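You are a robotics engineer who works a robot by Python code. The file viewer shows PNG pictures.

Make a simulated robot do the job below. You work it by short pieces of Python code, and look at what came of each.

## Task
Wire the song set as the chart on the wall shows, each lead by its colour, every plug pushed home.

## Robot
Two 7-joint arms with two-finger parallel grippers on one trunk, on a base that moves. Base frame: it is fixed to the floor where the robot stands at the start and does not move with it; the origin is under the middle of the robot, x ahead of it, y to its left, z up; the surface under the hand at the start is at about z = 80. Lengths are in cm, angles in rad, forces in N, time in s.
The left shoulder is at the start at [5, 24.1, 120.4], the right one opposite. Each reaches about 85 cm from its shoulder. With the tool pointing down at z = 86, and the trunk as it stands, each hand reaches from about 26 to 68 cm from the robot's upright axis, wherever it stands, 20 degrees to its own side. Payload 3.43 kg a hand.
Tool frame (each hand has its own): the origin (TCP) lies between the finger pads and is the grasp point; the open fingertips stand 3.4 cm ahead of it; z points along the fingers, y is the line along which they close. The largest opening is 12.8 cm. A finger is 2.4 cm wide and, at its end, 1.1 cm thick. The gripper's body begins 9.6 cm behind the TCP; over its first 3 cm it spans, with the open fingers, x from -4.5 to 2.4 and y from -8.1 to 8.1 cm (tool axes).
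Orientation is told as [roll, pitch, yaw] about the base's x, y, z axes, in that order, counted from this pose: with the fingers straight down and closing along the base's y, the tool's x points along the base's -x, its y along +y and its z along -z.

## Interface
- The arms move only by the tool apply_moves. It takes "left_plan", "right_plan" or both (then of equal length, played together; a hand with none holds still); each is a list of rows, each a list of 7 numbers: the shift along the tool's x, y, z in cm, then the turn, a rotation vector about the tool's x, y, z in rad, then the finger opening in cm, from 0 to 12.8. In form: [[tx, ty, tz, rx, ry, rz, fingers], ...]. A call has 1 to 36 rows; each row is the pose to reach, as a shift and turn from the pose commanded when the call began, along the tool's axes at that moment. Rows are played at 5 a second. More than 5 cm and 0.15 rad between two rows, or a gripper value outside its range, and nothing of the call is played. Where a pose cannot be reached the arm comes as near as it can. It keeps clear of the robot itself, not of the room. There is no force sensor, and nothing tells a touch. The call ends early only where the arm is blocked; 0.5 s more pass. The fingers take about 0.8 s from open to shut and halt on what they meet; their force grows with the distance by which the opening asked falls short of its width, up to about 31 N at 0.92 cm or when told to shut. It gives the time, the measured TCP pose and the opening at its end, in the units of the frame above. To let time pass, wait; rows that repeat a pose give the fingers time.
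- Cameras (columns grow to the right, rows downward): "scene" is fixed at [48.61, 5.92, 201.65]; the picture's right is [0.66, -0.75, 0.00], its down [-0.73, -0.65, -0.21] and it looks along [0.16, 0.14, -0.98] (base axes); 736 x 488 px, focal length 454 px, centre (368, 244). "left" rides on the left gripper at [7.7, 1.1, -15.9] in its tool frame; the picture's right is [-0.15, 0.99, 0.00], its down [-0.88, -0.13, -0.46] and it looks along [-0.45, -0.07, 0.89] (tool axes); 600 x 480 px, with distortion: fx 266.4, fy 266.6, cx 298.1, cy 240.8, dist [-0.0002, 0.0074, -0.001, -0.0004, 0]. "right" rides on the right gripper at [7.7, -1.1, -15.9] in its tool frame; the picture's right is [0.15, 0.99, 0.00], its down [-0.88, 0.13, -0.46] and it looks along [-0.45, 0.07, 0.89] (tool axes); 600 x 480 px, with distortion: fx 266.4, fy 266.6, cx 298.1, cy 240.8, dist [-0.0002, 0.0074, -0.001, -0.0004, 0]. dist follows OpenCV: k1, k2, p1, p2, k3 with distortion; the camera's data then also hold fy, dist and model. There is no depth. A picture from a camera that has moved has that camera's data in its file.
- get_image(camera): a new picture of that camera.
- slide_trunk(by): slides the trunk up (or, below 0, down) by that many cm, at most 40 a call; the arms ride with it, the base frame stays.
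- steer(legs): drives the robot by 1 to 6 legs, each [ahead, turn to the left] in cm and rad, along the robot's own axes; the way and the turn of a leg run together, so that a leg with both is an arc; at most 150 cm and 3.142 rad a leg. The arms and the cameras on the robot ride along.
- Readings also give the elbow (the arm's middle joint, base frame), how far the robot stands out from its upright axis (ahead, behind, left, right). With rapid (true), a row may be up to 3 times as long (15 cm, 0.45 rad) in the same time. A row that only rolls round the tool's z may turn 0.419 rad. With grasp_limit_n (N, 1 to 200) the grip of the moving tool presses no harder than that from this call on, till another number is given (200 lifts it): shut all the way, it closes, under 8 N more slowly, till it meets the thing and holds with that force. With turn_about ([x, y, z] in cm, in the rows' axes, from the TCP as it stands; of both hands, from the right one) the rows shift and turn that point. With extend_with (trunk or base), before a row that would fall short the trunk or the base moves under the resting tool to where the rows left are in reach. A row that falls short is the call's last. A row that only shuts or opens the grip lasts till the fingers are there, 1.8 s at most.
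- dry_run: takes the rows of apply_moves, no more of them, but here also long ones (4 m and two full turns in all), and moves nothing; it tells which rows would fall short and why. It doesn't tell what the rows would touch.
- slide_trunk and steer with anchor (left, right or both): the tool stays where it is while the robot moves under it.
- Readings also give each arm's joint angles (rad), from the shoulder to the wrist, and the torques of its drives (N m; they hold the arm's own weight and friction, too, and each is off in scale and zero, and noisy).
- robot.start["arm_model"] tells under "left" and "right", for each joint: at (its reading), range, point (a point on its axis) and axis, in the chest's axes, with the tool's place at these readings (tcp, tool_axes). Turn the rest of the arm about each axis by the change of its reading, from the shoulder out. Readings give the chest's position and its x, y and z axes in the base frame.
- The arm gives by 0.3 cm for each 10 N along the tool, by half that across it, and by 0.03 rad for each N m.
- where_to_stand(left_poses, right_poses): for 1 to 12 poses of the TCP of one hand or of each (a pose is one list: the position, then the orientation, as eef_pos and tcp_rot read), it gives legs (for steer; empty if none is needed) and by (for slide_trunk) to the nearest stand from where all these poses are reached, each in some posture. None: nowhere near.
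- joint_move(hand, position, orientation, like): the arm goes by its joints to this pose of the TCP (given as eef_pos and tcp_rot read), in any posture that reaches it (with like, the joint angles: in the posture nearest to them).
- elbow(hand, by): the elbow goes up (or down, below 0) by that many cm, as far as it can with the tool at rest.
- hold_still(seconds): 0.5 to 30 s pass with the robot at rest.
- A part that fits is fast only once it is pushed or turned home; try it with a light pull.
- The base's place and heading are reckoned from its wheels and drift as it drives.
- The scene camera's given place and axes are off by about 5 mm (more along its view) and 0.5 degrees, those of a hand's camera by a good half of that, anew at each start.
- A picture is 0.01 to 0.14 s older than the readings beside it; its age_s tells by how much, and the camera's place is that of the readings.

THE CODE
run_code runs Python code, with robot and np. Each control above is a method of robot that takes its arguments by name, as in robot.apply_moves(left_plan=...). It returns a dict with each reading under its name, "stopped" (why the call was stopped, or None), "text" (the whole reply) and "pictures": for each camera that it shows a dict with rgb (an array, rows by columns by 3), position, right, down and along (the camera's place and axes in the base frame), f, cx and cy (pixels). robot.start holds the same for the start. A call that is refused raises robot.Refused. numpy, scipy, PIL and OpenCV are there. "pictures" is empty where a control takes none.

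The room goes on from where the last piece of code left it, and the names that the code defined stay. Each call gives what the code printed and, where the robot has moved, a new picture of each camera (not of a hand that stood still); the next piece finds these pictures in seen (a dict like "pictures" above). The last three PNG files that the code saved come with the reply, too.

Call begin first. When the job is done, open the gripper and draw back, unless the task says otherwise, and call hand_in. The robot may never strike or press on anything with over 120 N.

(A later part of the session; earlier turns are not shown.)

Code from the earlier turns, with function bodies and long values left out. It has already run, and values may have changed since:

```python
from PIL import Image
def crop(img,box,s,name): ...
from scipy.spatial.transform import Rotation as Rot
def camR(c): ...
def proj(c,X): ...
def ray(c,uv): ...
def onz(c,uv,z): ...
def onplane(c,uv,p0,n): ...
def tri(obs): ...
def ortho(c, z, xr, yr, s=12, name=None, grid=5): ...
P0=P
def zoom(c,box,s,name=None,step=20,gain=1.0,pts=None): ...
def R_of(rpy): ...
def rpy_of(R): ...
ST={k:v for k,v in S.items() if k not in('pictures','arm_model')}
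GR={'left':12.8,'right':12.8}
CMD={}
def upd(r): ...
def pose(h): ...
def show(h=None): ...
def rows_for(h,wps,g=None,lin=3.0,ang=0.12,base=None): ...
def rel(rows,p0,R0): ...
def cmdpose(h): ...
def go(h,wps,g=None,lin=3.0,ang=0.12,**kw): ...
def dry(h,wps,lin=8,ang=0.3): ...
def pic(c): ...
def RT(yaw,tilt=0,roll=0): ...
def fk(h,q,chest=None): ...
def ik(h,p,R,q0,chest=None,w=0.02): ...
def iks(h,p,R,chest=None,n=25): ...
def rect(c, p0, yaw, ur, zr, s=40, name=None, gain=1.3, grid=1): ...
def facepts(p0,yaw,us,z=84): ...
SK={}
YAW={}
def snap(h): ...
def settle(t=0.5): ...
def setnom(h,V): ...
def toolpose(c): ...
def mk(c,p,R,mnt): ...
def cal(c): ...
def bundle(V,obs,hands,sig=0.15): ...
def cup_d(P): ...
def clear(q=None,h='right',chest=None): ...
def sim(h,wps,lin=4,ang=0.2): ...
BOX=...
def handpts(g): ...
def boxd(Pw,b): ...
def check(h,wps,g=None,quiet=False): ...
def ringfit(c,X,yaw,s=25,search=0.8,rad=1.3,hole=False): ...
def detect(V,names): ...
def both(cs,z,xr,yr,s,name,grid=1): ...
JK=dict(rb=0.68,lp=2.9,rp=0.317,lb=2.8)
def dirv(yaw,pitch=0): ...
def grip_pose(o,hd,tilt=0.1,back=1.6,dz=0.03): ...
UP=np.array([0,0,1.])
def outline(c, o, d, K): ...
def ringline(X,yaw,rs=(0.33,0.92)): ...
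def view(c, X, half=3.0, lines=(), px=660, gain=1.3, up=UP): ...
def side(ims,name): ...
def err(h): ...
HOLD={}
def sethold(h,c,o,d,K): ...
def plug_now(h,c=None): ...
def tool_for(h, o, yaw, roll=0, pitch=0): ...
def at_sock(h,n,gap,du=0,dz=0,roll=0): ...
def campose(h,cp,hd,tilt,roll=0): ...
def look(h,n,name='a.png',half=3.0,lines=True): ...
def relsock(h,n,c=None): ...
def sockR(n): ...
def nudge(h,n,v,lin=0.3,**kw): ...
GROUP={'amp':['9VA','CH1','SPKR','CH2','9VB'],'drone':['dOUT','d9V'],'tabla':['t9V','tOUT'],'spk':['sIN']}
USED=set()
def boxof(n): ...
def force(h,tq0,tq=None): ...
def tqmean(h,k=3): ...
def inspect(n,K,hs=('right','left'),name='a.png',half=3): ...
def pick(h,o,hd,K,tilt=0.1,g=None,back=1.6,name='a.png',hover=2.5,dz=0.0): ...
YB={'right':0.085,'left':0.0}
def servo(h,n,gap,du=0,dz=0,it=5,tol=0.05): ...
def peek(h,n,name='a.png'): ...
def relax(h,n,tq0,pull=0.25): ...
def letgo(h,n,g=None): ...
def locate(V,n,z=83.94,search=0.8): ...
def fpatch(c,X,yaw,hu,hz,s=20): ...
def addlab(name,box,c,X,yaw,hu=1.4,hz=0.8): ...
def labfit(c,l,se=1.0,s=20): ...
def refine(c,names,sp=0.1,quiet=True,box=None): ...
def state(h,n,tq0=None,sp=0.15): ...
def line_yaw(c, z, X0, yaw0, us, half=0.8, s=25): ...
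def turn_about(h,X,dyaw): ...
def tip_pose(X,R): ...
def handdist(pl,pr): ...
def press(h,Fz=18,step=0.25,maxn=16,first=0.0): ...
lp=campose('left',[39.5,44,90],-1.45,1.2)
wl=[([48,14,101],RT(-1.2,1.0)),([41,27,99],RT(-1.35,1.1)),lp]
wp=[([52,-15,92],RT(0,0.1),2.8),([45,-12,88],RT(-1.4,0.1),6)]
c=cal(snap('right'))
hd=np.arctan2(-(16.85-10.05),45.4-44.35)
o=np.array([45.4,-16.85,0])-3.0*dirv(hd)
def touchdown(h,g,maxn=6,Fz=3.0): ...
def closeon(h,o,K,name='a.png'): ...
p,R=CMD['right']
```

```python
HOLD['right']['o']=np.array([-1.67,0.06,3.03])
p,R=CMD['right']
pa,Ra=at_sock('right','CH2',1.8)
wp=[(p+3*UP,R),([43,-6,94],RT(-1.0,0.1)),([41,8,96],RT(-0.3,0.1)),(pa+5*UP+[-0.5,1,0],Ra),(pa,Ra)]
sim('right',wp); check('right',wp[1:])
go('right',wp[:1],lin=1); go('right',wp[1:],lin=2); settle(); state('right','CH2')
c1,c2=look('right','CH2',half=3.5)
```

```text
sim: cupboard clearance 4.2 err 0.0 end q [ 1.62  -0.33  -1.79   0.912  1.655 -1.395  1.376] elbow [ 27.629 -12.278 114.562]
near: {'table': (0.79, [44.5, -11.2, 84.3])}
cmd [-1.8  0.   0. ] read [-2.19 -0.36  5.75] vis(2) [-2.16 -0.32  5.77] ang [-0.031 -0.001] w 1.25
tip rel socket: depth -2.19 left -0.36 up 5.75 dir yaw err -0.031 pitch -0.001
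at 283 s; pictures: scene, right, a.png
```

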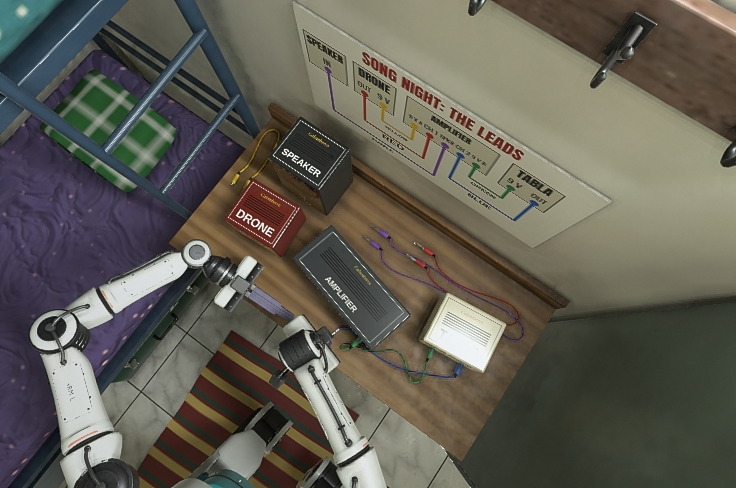

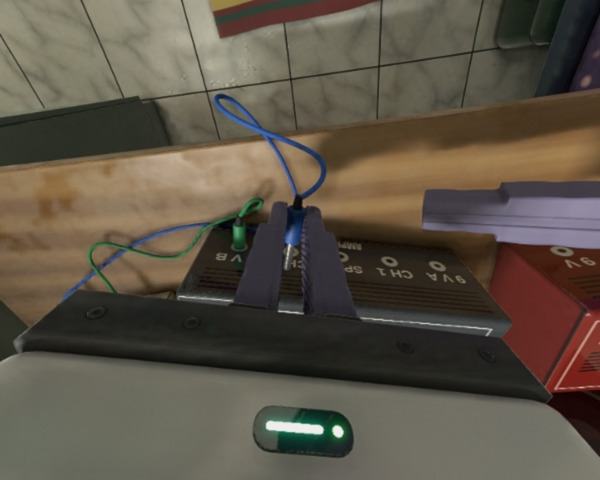

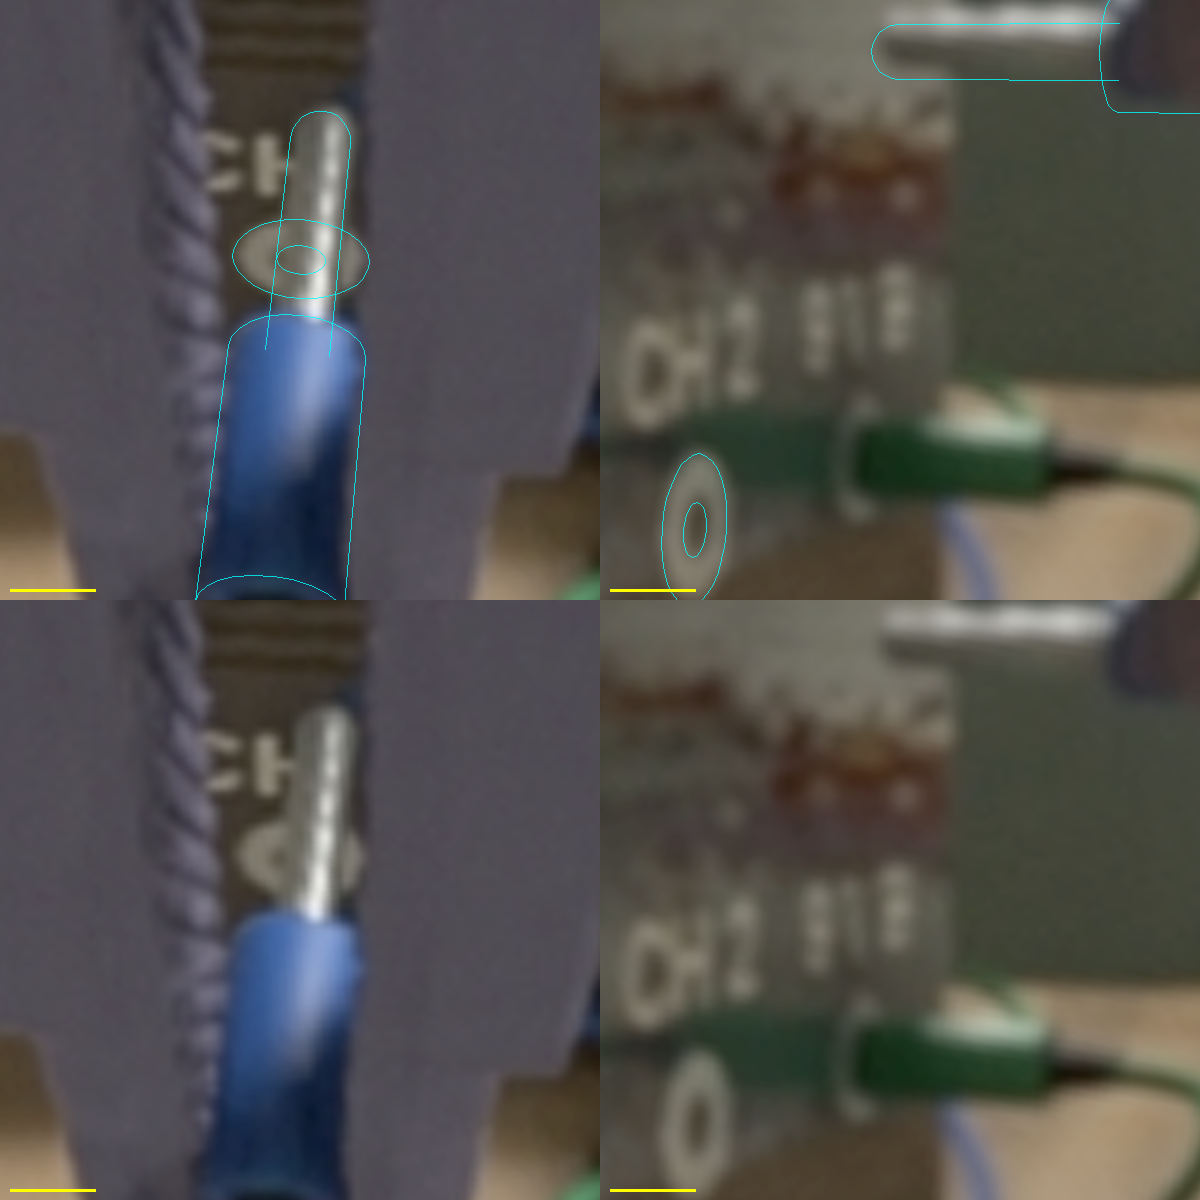

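```python
show('right'); print(ST['text'][:600])
CMD.pop('right')
dry('right',[(pa,Ra)],2)
dry('right',[(pa,Ra),at_sock('right','CH2',-3.8)],2)
def go(h,wps,g=None,lin=3.0,ang=0.12,**kw):
    base=cmdpose(h)
    rows=rows_for(h,wps,g,lin,ang,base)
    while rows:
        ch,rows=rows[:36],rows[36:]
        r=upd(robot.apply_moves(**{h+'_plan':rel(ch,*base)},**kw))
        GR[h]=ch[-1][2]; base=(ch[-1][0],ch[-1][1]); CMD[h]=base
        p,R=pose(h); dp=np.linalg.norm(p-base[0]); da=Rot.from_matrix(R.T@base[1]).magnitude()
        first=r['text'].split('clock:')[0].strip()
        if first: print('MSG:',first)
        if r['stopped'] or dp>1.9 or da>0.08:
            CMD.pop(h); print(r['text']); raise RuntimeError('short by %.2f cm %.2f rad'%(dp,da))
    return r
def cmdpose(h):
    p,R=pose(h)
    if h in CMD:
        pc,Rc=CMD[h]
        if np.linalg.norm(pc-p)<1.9 and Rot.from_matrix(Rc.T@R).magnitude()<0.08: return pc,Rc
    return p,R
```

```text
right pos [41.43, 14.57, 92.6] rot [0.006, -0.1, -0.169] w 1.25 elb [27.77, -13.26, 117.65] q [1.728, -0.3, -1.723, 0.967, 1.709, -1.471, 1.424] tq [13.62, 2.86, 4.55, -1.7, -0.17, -0.27, 0.06]
t 282.8 base [-5.91, -0.05, -0.002] chest [-5.98, -0.06, 113.73]
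clock: 282.8
left_eef_pos: [40.22, 26.65, 91.6]
left_tcp_rot: [0.016, -1.201, -1.462]
left_gripper_width: 0.0
left_joint angles: [1.161, 1.272, -1.478, 1.492, 2.768, -1.136, -1.758]
left_joint torques: [8.79, 4.09, 6.18, 0.81, 0.81, -0.26, -0.03]
left_elbow: [9.04, 52.89, 109.64]
right_eef_pos: [41.43, 14.57, 92.6]
right_tcp_rot: [0.006, -0.1, -0.169]
right_gripper_width: 1.25
right_joint angles: [1.728, -0.3, -1.723, 0.967, 1.709, -1.471, 1.424]
right_joint torques: [13.62, 2.86, 4.55, -1.7, -0.17, -0.27, 0.06]
right_elbow: [27.77, -13.26, 117.65]
trunk travel left (down, up): [-30.9, 9.2]
ro
right hand would fall short: row 3 (row 3: the arm would meet the robot's body; short by 1.6 cm and 0.0 rad; no clear posture reaches the last pose from here; it does with the base 10.0 cm ahead and 0.0 to the left; it does with the tool turned by [0.209, 0.157, 0.017] rad about the base axes; with extend_with the robot looks for a place from which the rows are in reach)
right hand would fall short: row 3, 4, 5, 6 (row 3: the arm would meet the robot's body; short by 1.6 cm and 0.0 rad; no clear posture reaches the last pose from here; it does with the base 10.0 cm ahead and 0.0 to the left; it does with the tool turned by [0.262, -0.035, 0.035] rad about the base axes; with extend_with the robot looks for a place from which the rows are in reach)
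at 283 s; pictures: scene
```

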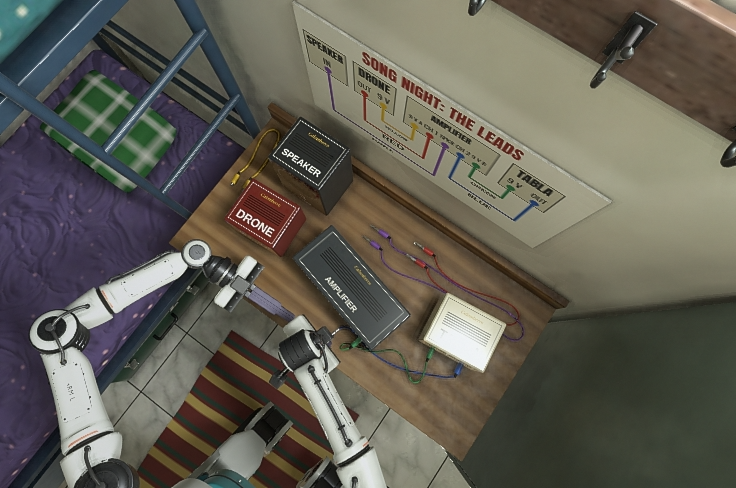

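```python
lp=campose('left',[38.5,50,92],-1.42,1.2)
check('left',[lp],g=0); go('left',[lp],g=0)
for roll in (0,0.15):
    dry('right',[at_sock('right','CH2',1.8,roll=roll),at_sock('right','CH2',-3.8,roll=roll)],2)
    sim('right',[at_sock('right','CH2',1.8,roll=roll),at_sock('right','CH2',-3.8,roll=roll)])
```

```text
near: {'drone': (2.89, [40.3, 28.1, 92.1])}
right hand would fall short: row 3, 4, 5, 6 (row 3: the arm would meet the robot's body; short by 1.8 cm and 0.017 rad; no clear posture reaches the last pose from here; it does with the base 10.0 cm ahead and 0.0 to the left; it does with the tool turned by [0.262, -0.035, 0.035] rad about the base axes; with extend_with the robot looks for a place from which the rows are in reach)
sim: cupboard clearance 19.8 err 0.31 end q [ 1.496 -0.391 -1.574  0.607  1.418 -1.469  1.142] elbow [ 26.835 -10.517 111.644]
every row is in reach
sim: cupboard clearance 15.3 err 0.0 end q [ 1.576 -0.239 -1.746  0.843  1.649 -1.268  1.228] elbow [ 28.672 -14.94  113.544]
at 284 s; pictures: scene, left
```

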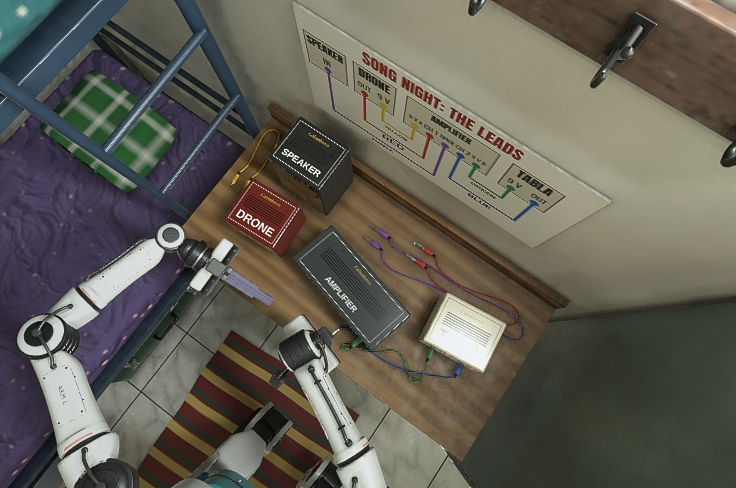

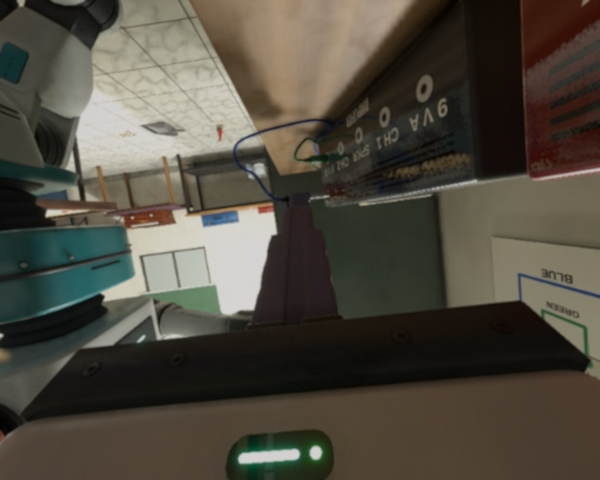

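```python
pa,Ra=at_sock('right','CH2',1.5,roll=0.2)
go('right',[(pa+4*UP+[-.5,0,0],Ra),(pa,Ra)],lin=1.2)
lp=campose('left',[39.5,43,90],-1.42,1.2); go('left',[lp],g=0); settle()
state('right','CH2')
def look(h,n,name='a.png',half=3.0):
    o='left' if h=='right' else 'right'
    nm=[m for m in GROUP[boxof(n)] if m!=n]
    c1=refine(cal(snap(h)),nm,0.15,box=boxof(n))[0]; c2=refine(cal(snap(o)),GROUP[boxof(n)],0.15,box='none')[0]
    po,pd=plug_now(h,c1); K=HOLD[h]['K']; yw=YAW[n]
    X=(po+SK[n])/2
    A=[view(c,X,half,(outline(c,po,pd,K)+ringline(SK[n],yw)),px=600) for c in(c1,c2)]
    B=[view(c,X,half,px=600) for c in(c1,c2)]
    im=Image.new('RGB',(1200,1200))
    for i in range(2): im.paste(A[i],(600*i,0)); im.paste(B[i],(600*i,600))
    im.save(name); return c1,c2
c1,c2=look('right','CH2',half=3.5)
```

```text
cmd [-1.5  0.   0. ] read [-1.36 -0.04  0.  ] vis(2) [-1.42 -0.01 -0.01] ang [-0.    -0.004] w 1.25
at 287 s; pictures: scene, right, left, a.png
```

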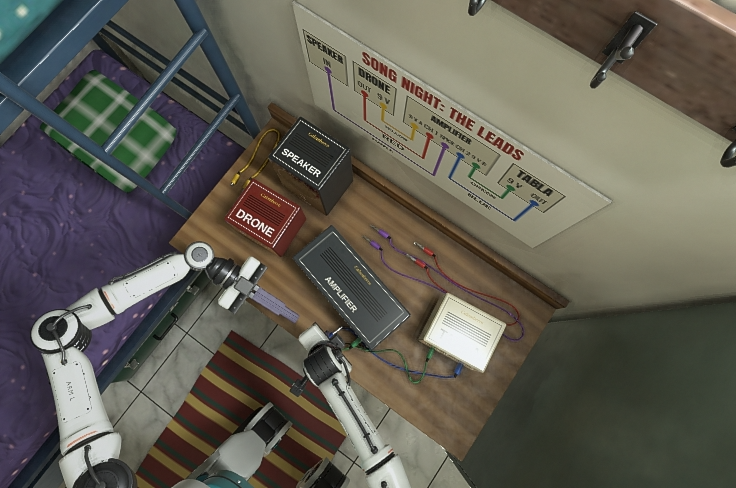

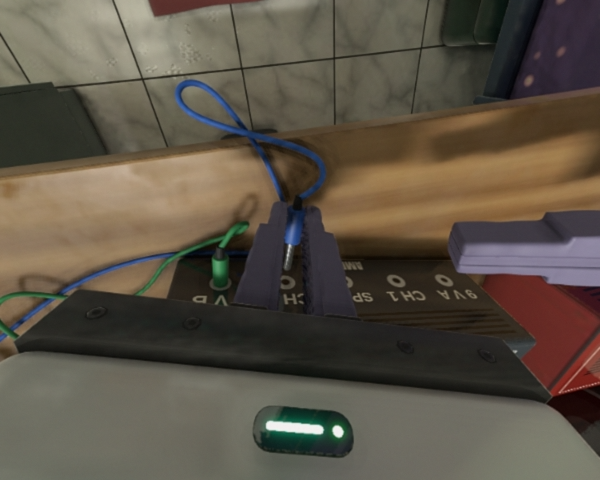

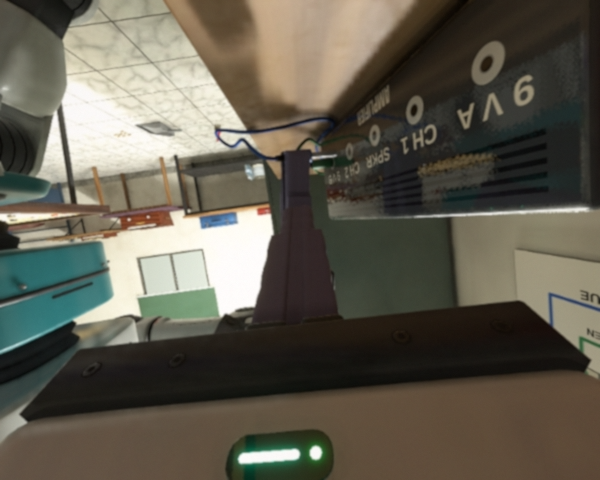

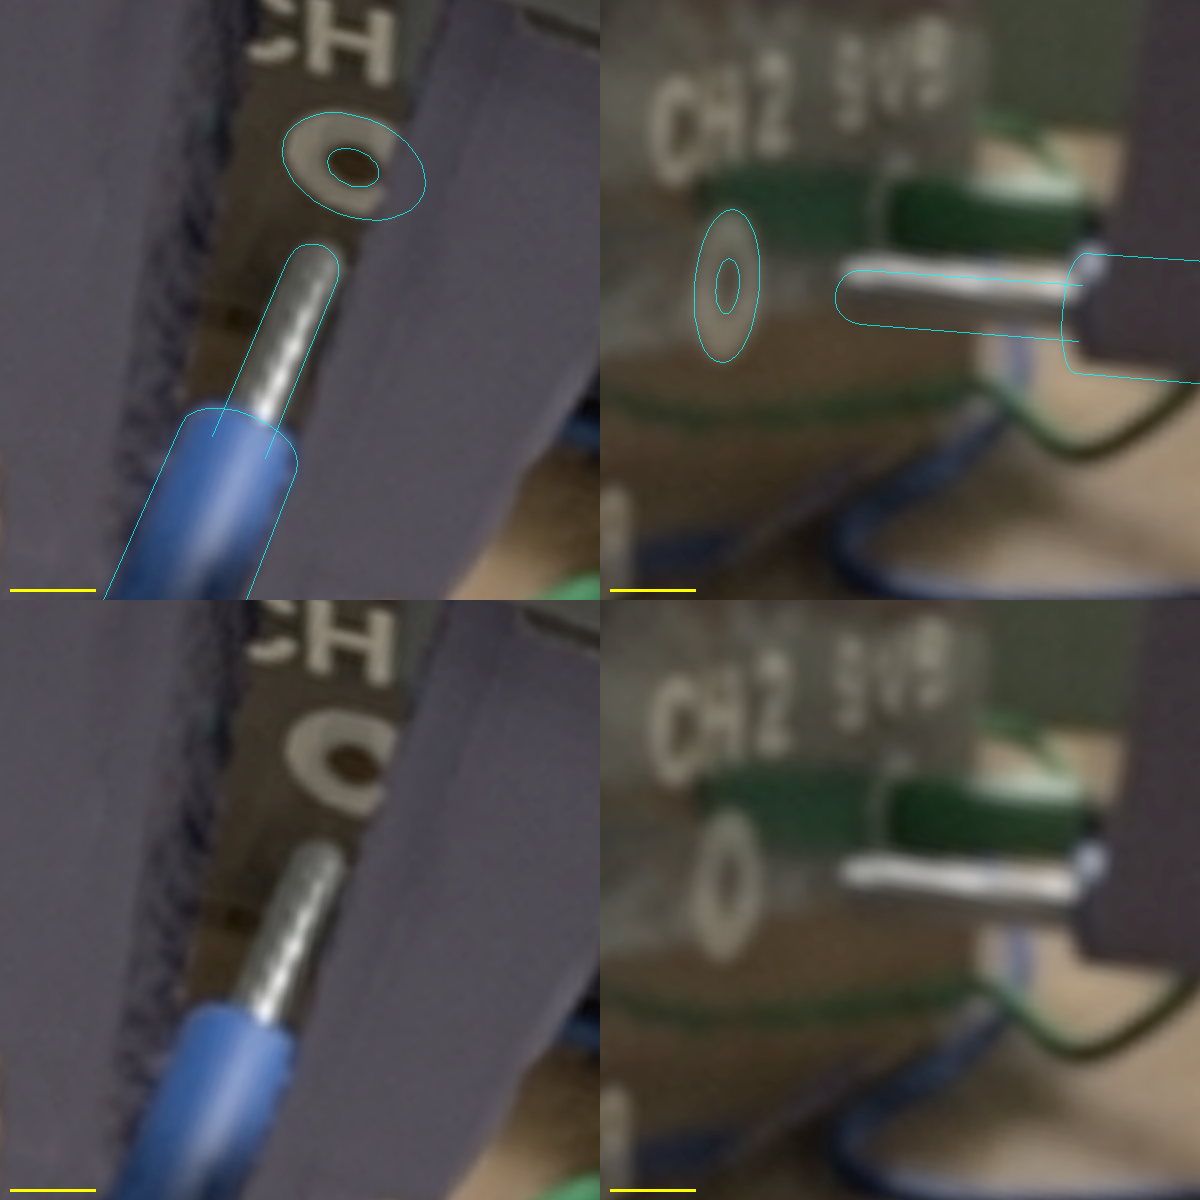

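```python
HOLD['right']['o']=np.array([-1.63,0.04,2.93])
def push(h,n,tq0,step=0.25,maxn=20,Fmax=17,slide=0.25):
    lp_=HOLD[h]['K']['lp']
    for i in range(maxn):
        nudge(h,n,[step,0,0],lin=step/2); settle(); er,e,ec=state(h,n,tq0)
        F=(sockR(n).T@force(h,tq0))[0]
        if er[0]<0.25 and F>5: print('MISS?'); return 'miss'
        if e[0]-er[0]>slide: print('box slides'); return 'slide'
        if F>Fmax or ec[0]-er[0]>1.25: print('force limit'); return 'force'
ok=servo('right','CH2',0.3)
if ok:
    tq0=tqmean('right'); push('right','CH2',tq0)
c1,c2=look('right','CH2',half=3.5)
```

```text
cmd [-1.55 -0.04  0.09] read [-1.41 -0.08  0.09] vis(2) [-1.46 -0.05  0.08] ang [-0.    -0.004] w 1.25
cmd [-0.39 -0.    0.03] read [-0.32 -0.   -0.04] vis(2) [-0.25  0.06  0.01] ang [ 0.    -0.003] w 1.25
cmd [-0.44 -0.04  0.03] read [-0.31 -0.01  0.01] vis(2) [-0.3  -0.04  0.01] ang [ 0.    -0.003] w 1.25
cmd [-0.19 -0.04  0.03] read [-0.04 -0.09  0.01] vis(2) [-0.07 -0.04 -0.  ] ang [ 0.    -0.002] w 1.25 F [0.1 0.1 0.1]
cmd [ 0.06 -0.04  0.03] read [ 0.18 -0.13  0.02] vis(2) [ 0.15 -0.1   0.  ] ang [ 0.    -0.003] w 1.25 F [ 0.1 -0.1  0.3]
cmd [ 0.31 -0.04  0.03] read [ 0.41 -0.11  0.15] vis(2) [ 0.3 -0.1  0.1] ang [ 0.001 -0.003] w 1.25 F [ 0.8 -1.6 -0.4]
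cmd [ 0.56 -0.04  0.03] read [ 0.69 -0.1   0.1 ] vis(2) [ 0.65 -0.06  0.09] ang [ 0.001 -0.002] w 1.25 F [-0.7 -0.7  0.1]
cmd [ 0.81 -0.04  0.03] read [ 0.95 -0.05  0.08] vis(2) [ 0.92 -0.02  0.06] ang [ 0.007 -0.003] w 1.25 F [ 0.5 -1.6 -0.2]
cmd [ 1.06 -0.04  0.03] read [ 1.14 -0.05  0.02] vis(2) [1.08 0.02 0.03] ang [ 0.008 -0.004] w 1.25 F [ 1.6 -1.7  0.1]
cmd [ 1.31 -0.04  0.03] read [1.22 0.01 0.07] vis(2) [ 1.14 -0.01  0.06] ang [ 0.007 -0.006] w 1.25 F [ 2.9 -1.3 -0. ]
cmd [ 1.56 -0.04  0.03] read [ 1.56 -0.09  0.1 ] vis(2) [ 1.46 -0.02  0.08] ang [ 0.007 -0.004] w 1.25 F [ 2.9 -1.6 -0.5]
cmd [ 1.81 -0.04  0.03] read [ 1.79 -0.09  0.05] vis(2) [ 1.7  -0.    0.05] ang [ 0.005 -0.004] w 1.25 F [ 2.8 -1.8 -0. ]
cmd [ 2.06 -0.04  0.03] read [ 1.79 -0.08  0.07] vis(3) [ 1.78 -0.    0.04] ang [ 0.007 -0.008] w 1.25 F [ 4.7 -1.2 -0.6]
cmd [ 2.31 -0.04  0.03] read [ 1.88 -0.02  0.07] vis(3) [ 1.87 -0.    0.04] ang [ 0.009 -0.011] w 1.25 F [ 7.3 -0.2 -1.5]
cmd [ 2.56 -0.04  0.03] read [ 1.99 -0.01  0.14] vis(3) [ 1.92 -0.02  0.07] ang [ 0.008 -0.011] w 1.25 F [ 9.3  0.8 -2.8]
cmd [ 2.81 -0.04  0.03] read [ 2.51 -0.06  0.09] vis(3) [ 2.32 -0.    0.04] ang [ 0.006 -0.013] w 1.25 F [ 8.5  0.9 -1.7]
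cmd [ 3.06 -0.04  0.03] read [ 2.6  -0.06  0.16] vis(3) [ 2.49 -0.02  0.07] ang [ 0.01  -0.012] w 1.25 F [ 8.5 -0.4 -1.3]
cmd [ 3.31 -0.04  0.03] read [2.8  0.03 0.09] vis(3) [ 2.74 -0.01  0.06] ang [ 0.008 -0.014] w 1.25 F [ 8.5 -0.6 -1.1]
cmd [ 3.56 -0.04  0.03] read [ 3.04 -0.02  0.05] vis(3) [2.99 0.01 0.03] ang [ 0.008 -0.014] w 1.25 F [ 9.9  1.1 -1.7]
cmd [ 3.81 -0.04  0.03] read [2.98 0.02 0.1 ] vis(3) [2.99 0.   0.02] ang [ 0.009 -0.019] w 1.25 F [13.2  1.2 -1.6]
cmd [ 4.06 -0.04  0.03] read [ 3.07 -0.04  0.02] vis(3) [3.   0.02 0.01] ang [ 0.009 -0.022] w 1.25 F [17.6  3.2 -1.8]
force limit
at 312 s; pictures: scene, right, a.png
```

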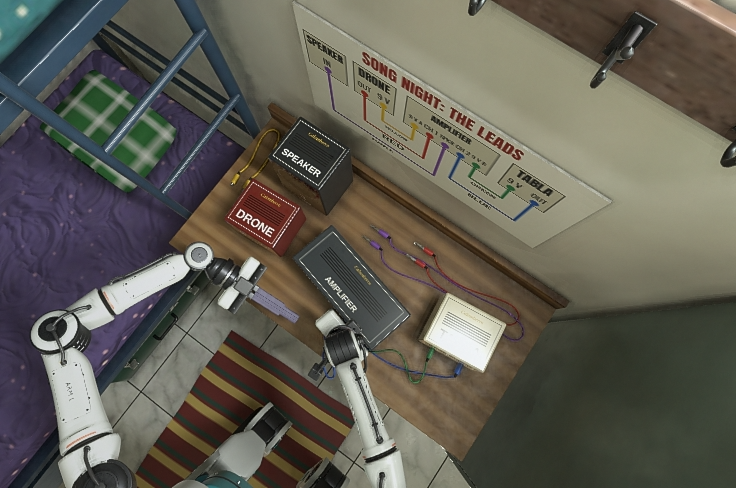

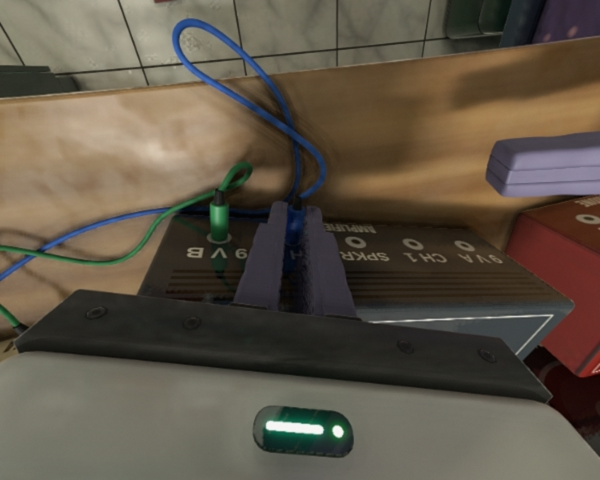

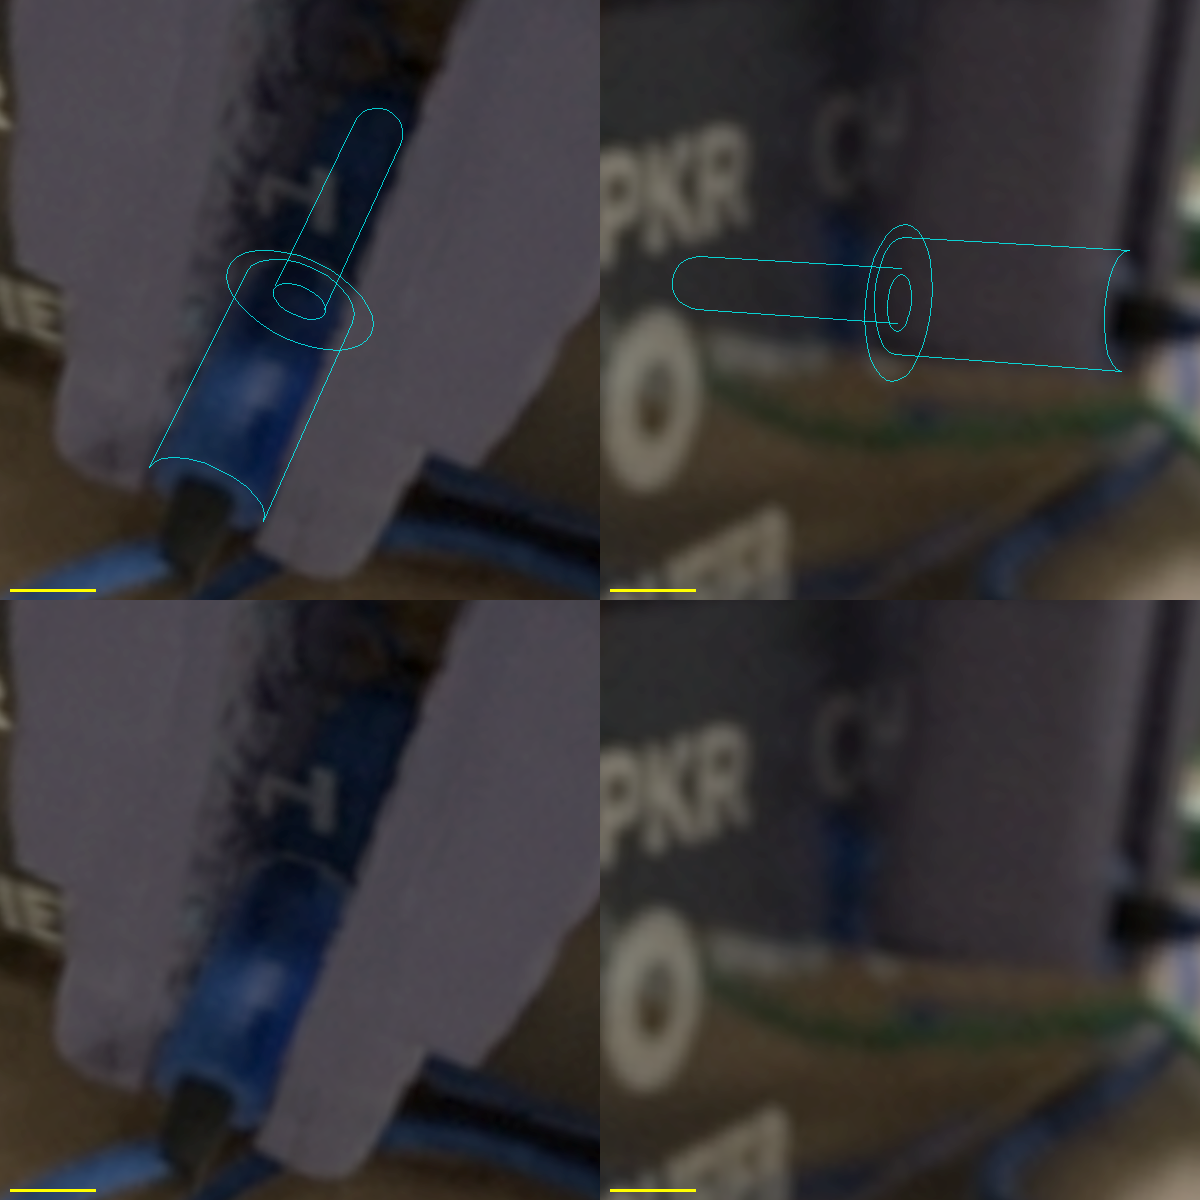

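```python
def letgo(h,n,g=None):
    p,R=CMD[h]; g=g or 2*HOLD[h]['K']['rb']+1.3; b=-R[:,2]
    go(h,[(p,R)],g=g); settle()
    go(h,[(p-0.5*dirv(YAW[n])+1.0*b,R),(p-0.7*dirv(YAW[n])+4*b,R)],lin=1); settle(); USED.add(n)
relax('right','CH2',tq0); letgo('right','CH2'); cs=inspect('CH2',JK)
```

```text
cmd [ 4.06 -0.04  0.03] read [ 3.07 -0.04  0.02] vis(2) [3.   0.02 0.01] ang [ 0.009 -0.022] w 1.25 F [17.6  3.2 -1.8]
cmd [ 3.07 -0.04  0.03] read [3.08 0.   0.03] vis(3) [3.   0.02 0.01] ang [ 0.007 -0.008] w 1.25 F [ 2.8 -2.2  1.6]
pull cmd [ 2.82 -0.04  0.03] read [3.02 0.03 0.09] vis(3) [3.   0.   0.05] ang [ 0.007 -0.001] w 1.25 F [-1.3 -3.3  0.1]
cmd [ 3.27 -0.04  0.03] read [3.   0.06 0.08] vis(3) [ 2.99 -0.    0.05] ang [ 0.008 -0.009] w 1.25 F [ 4.3 -2.1 -0.1]
at 320 s; pictures: scene, right, a.png
```

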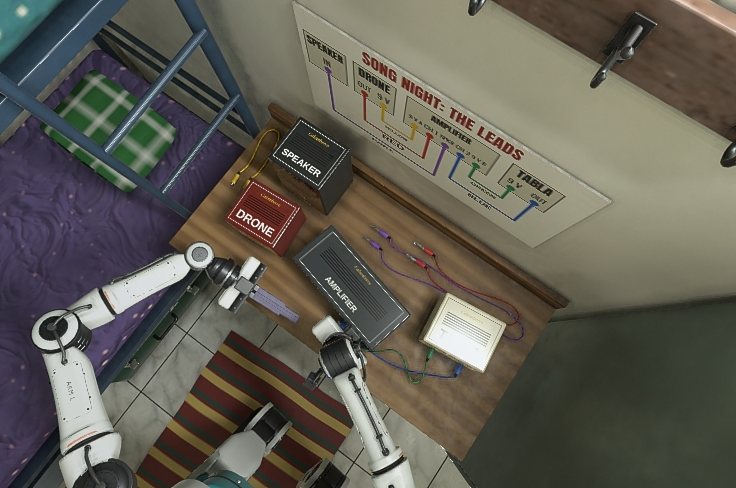

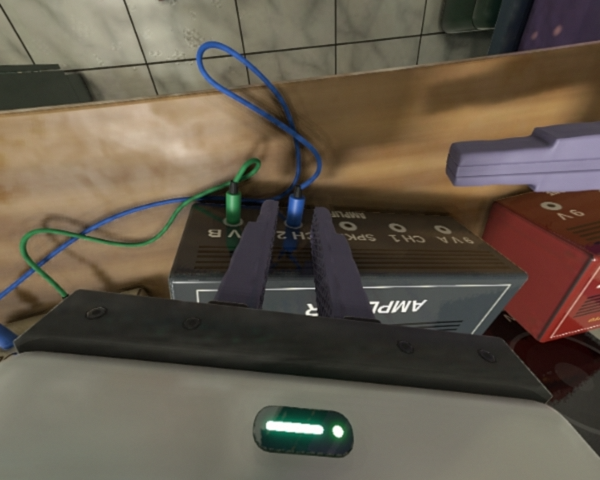

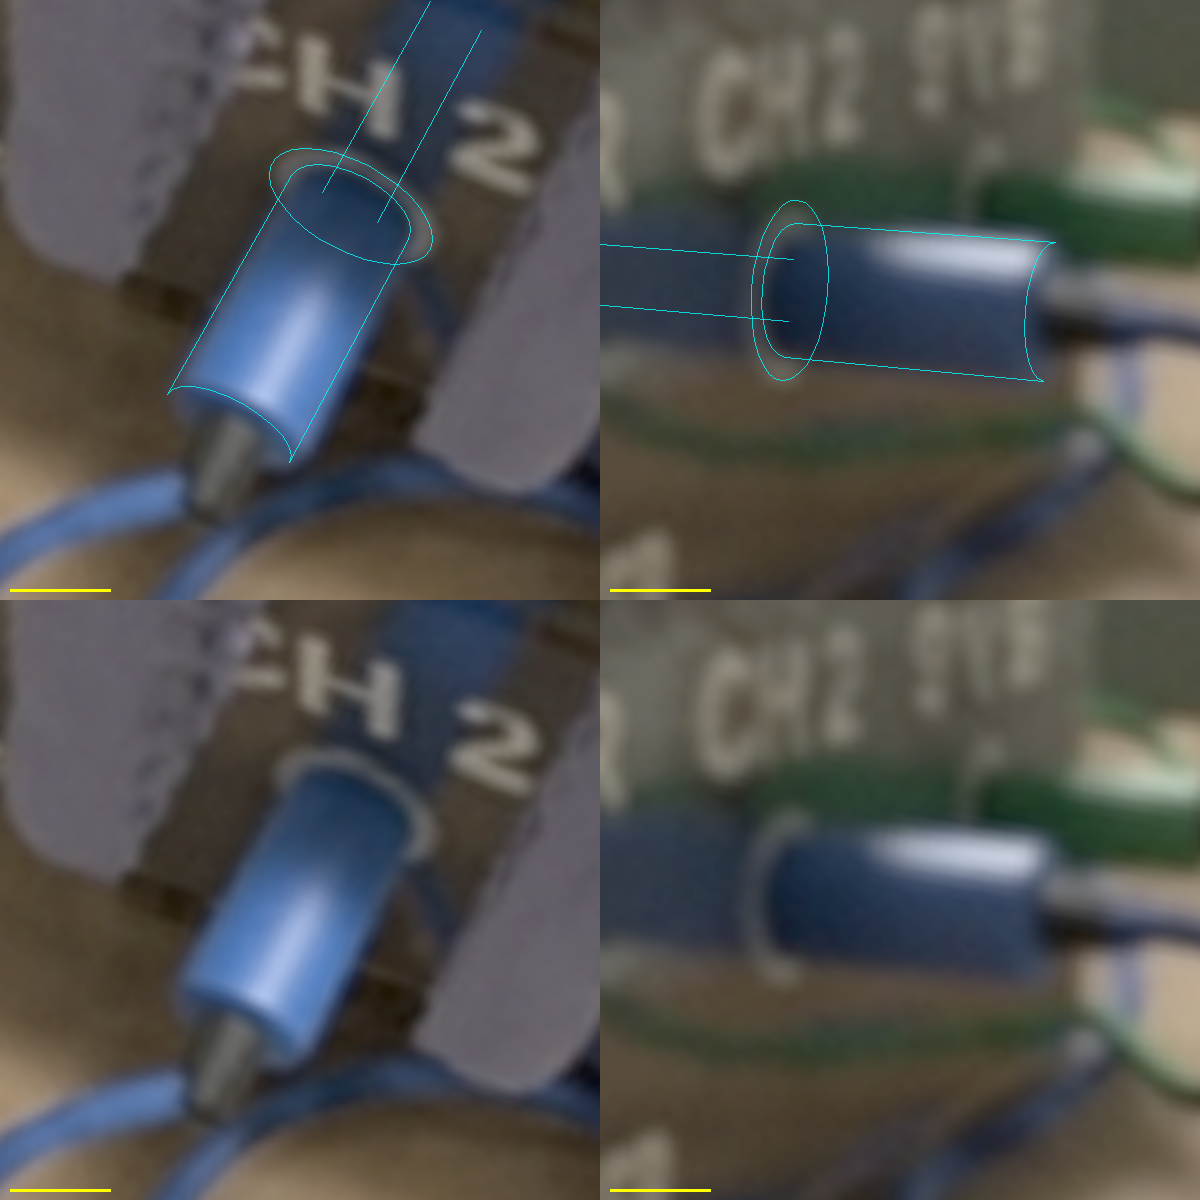

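```python
wp=[([42,12,96],RT(-0.1,0.1,0.2)),([40,-2,98],RT(0.3,0.3))]
check('right',wp); sim('right',wp); go('right',wp)
wl=[([42,30,100],RT(-1.0,0.9)),([48,40,102],RT(-0.3,0.3)),([54,44,101],RT(0.17,0.15))]
check('left',wl,g=12.8); dry('left',wl)
go('left',wl[:1],g=0); go('left',wl[1:],g=12.8); settle(); D1=snap('left')
wl=[([55,44,101],RT(0.8,0.0)),([54,47,100],RT(1.745,0.1))]
check('left',wl,g=12.8); dry('left',wl); sim('left',wl)
show('left')
ortho(cal(D1),92,(44,66),(36,58),45,'a.png',1)
for uv in [(20,85),(110,0),(60,100)]: print(onplane(P0['scene'],uv,[42.5,71.7,0],np.array([-np.sin(.1),np.cos(.1),0])))
```

```text
near: {'amp': (1.91, [45.0, 12.6, 91.6])}
sim: cupboard clearance 4.8 err 0.0 end q [ 1.832  0.372 -1.659  1.836  1.53  -1.396  1.178] elbow [ 27.689 -33.562 121.738]
near: {'amp': (1.29, [41.1, 26.5, 92.9])}
every row is in reach
near: {}
every row is in reach
sim: cupboard clearance 70.4 err 0.0 end q [ 1.706  0.627 -1.485  0.563  1.388 -1.761  1.66 ] elbow [ 25.066  40.723 118.249]
left pos [53.99, 44.14, 100.96] rot [0.002, -0.153, 0.168] w 12.81 elb [21.43, 45.71, 117.25] q [1.695, 0.829, -1.438, 0.974, 1.464, -1.66, 0.304] tq [13.72, -0.05, 5.05, 0.67, -0.16, 0.09, -0.05]
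t 327.4 base [-5.91, -0.05, -0.002] chest [-5.95, 0.03, 114.54]
[ 42.382  71.688 138.846]
[ 61.85   73.641 137.992]
[ 44.35   71.886 131.673]
at 327 s; pictures: scene, right, left, a.png
```

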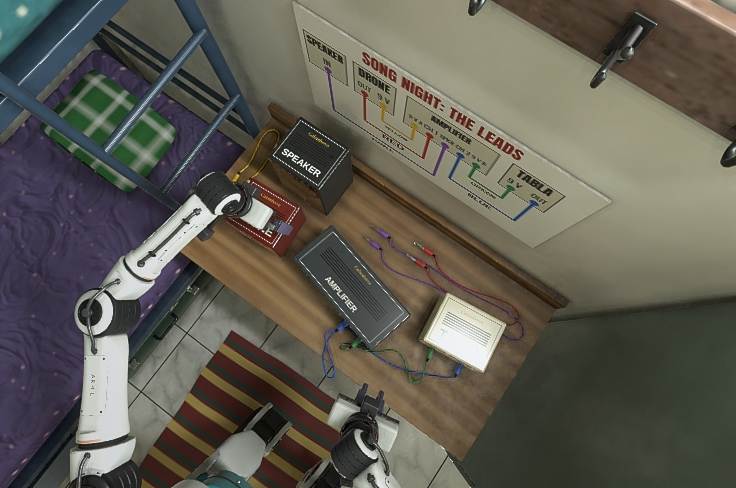

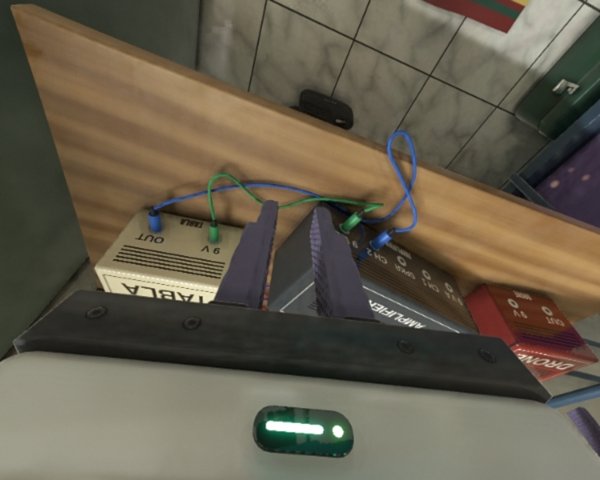

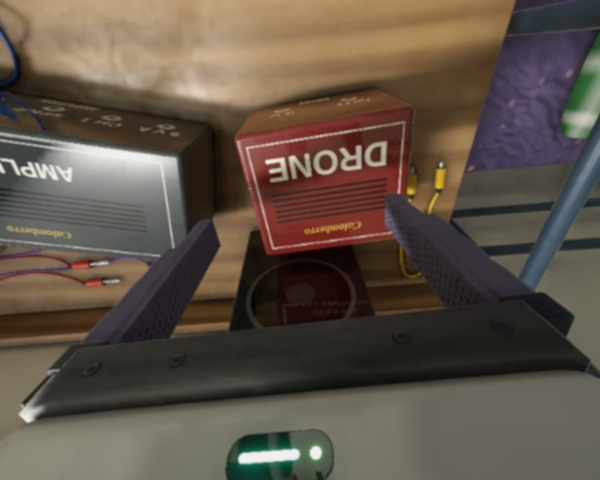

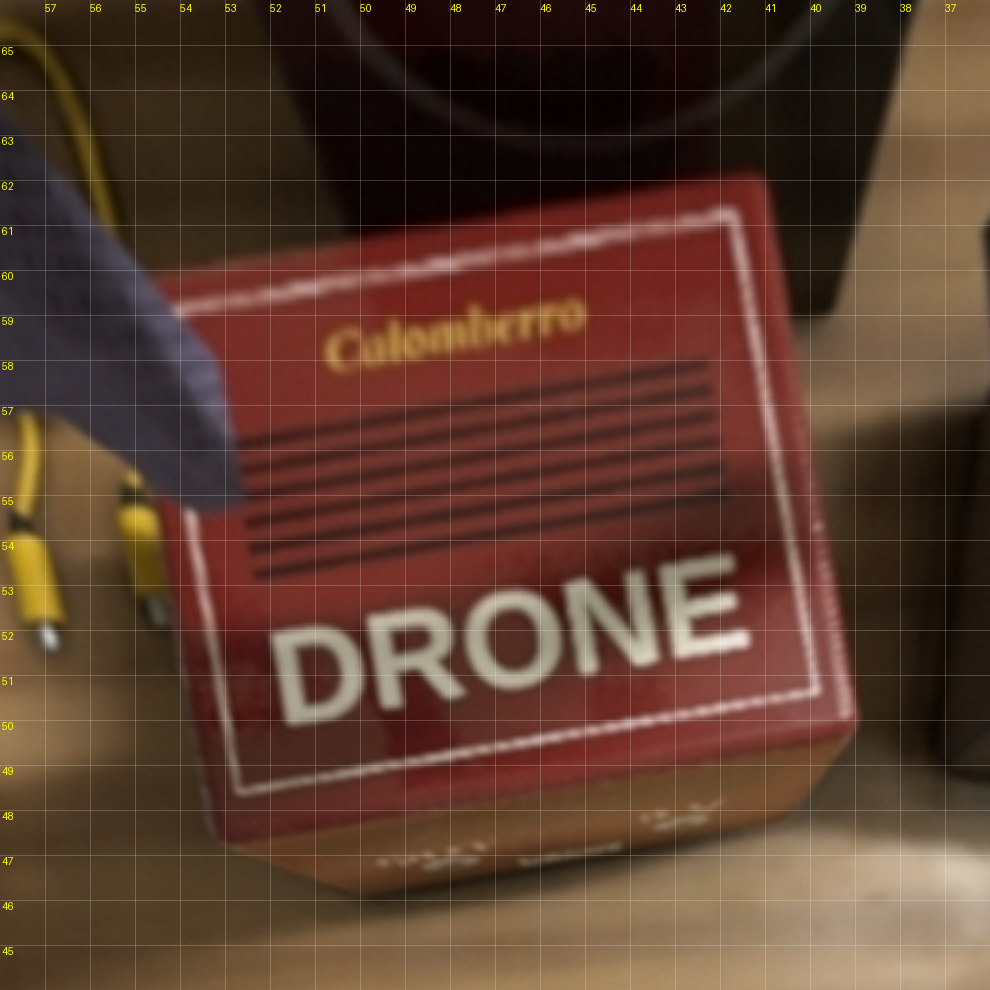

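```python
wl=[([44,38,102],RT(0.0,0.3)),([32,36,97],RT(-0.3,0.45))]
check('left',wl); dry('left',wl); sim('left',wl)
go('left',wl); settle(); show('left')
c=cal(snap('left')); zoom(c,(0,0,600,340),2.3,'a.png',50,1.5)
print(tri([(P0['scene'],(277,412)),(P0['left'],(185,25))]))
```

```text
near: {}
every row is in reach
sim: cupboard clearance 68.0 err 0.0 end q [ 1.594  1.699 -1.444  2.33   1.52  -1.257  0.352] elbow [ -2.948  55.144 114.749]
left pos [32.1, 36.09, 96.78] rot [0.0, -0.448, -0.306] w 12.81 elb [-2.94, 55.23, 114.26] q [1.508, 1.7, -1.349, 2.32, 1.541, -1.257, 0.337] tq [4.24, 0.74, 5.53, -0.69, -0.27, 0.39, -0.02]
t 330.3 base [-5.91, -0.05, -0.002] chest [-5.94, 0.01, 113.95]
(array([10.959, 14.055, 41.781]), [[-2.0, 2.0], [1.2, 4.2]])
at 330 s; pictures: scene, left, a.png
```

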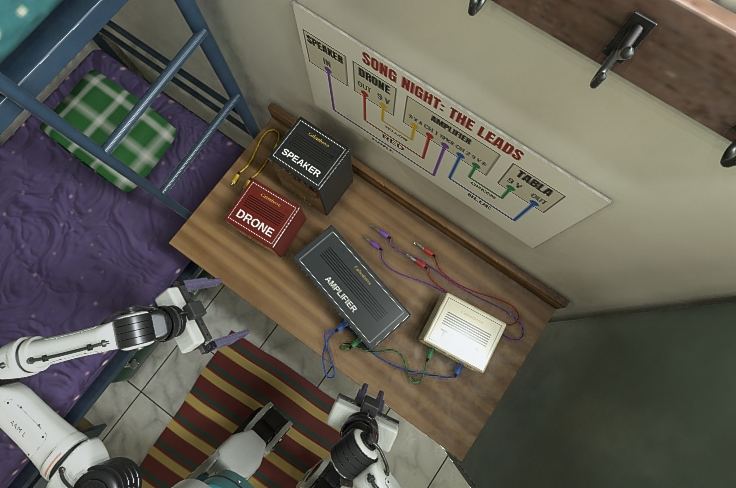

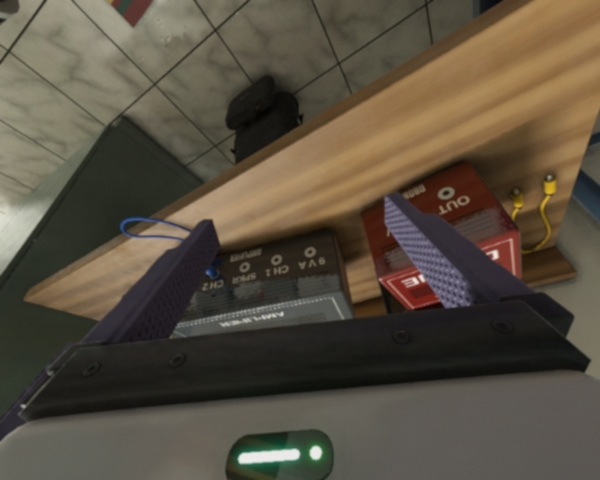

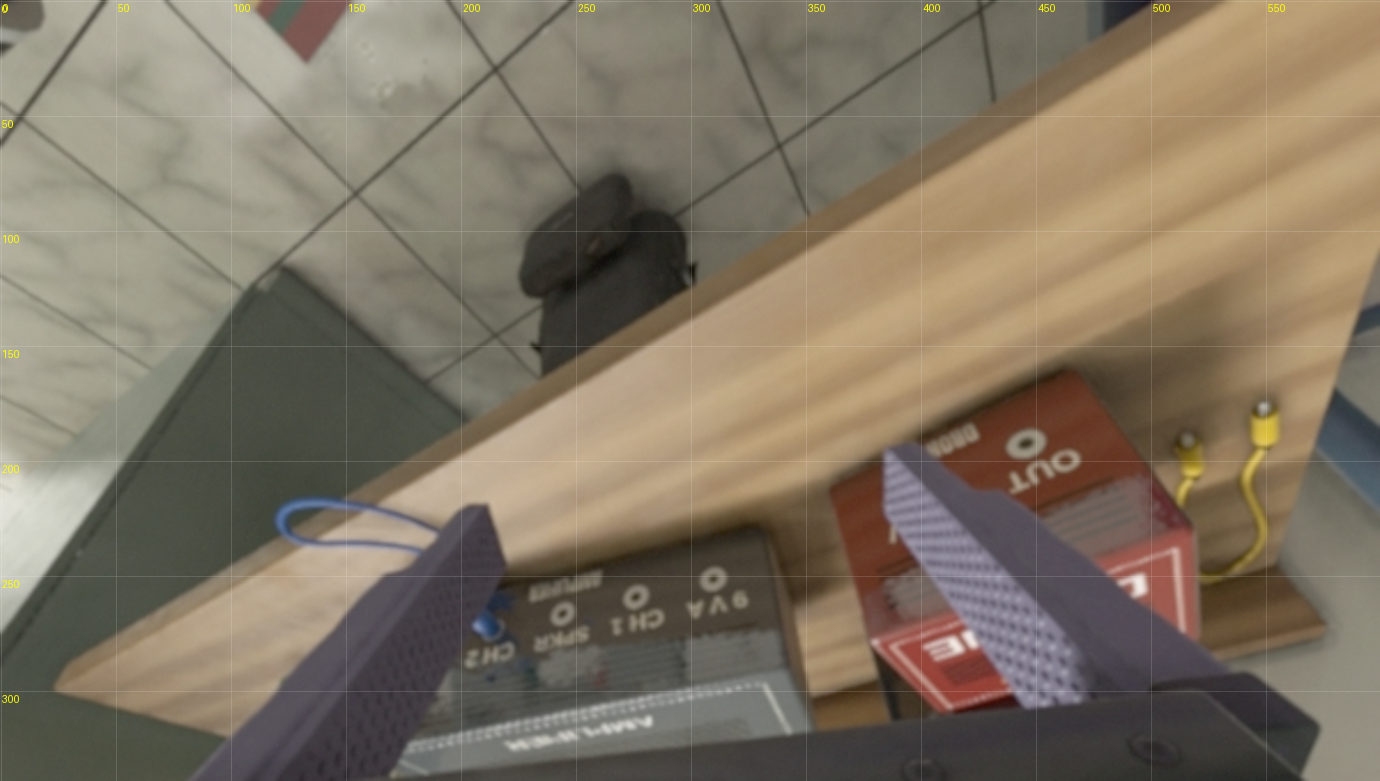

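```python
wl=[([38,26,106],RT(-0.2,0.3))]; dry('left',wl); go('left',wl)
wr=[([39,-4,105],RT(0.3,0.3))]; sim('right',wr); go('right',wr); show(); print(clear(), ST['stands out'])
```

```text
every row is in reach
sim: cupboard clearance 5.7 err 0.0 end q [ 1.977  0.431 -1.596  1.836  1.697 -1.479  1.115] elbow [ 25.673 -35.303 125.512]
left pos [37.86, 25.97, 105.96] rot [0.0, -0.302, -0.2] w 12.81 elb [14.58, 50.53, 118.25] q [1.806, 1.087, -1.346, 2.044, 1.658, -1.688, 0.77] tq [9.16, -0.77, 5.69, -1.39, -0.36, 0.12, -0.02]
right pos [38.99, -4.13, 105.1] rot [-0.003, -0.299, 0.3] w 2.63 elb [25.51, -35.47, 125.49] q [1.986, 0.431, -1.599, 1.831, 1.707, -1.482, 1.108] tq [12.06, 0.9, 5.65, -3.16, -0.28, -0.22, 0.04]
t 332.8 base [-5.91, -0.05, -0.002] chest [-5.92, 0.03, 114.17]
6.6 [47.7, 28.0, 57.2, 40.6]
at 333 s; pictures: scene, right, left
```

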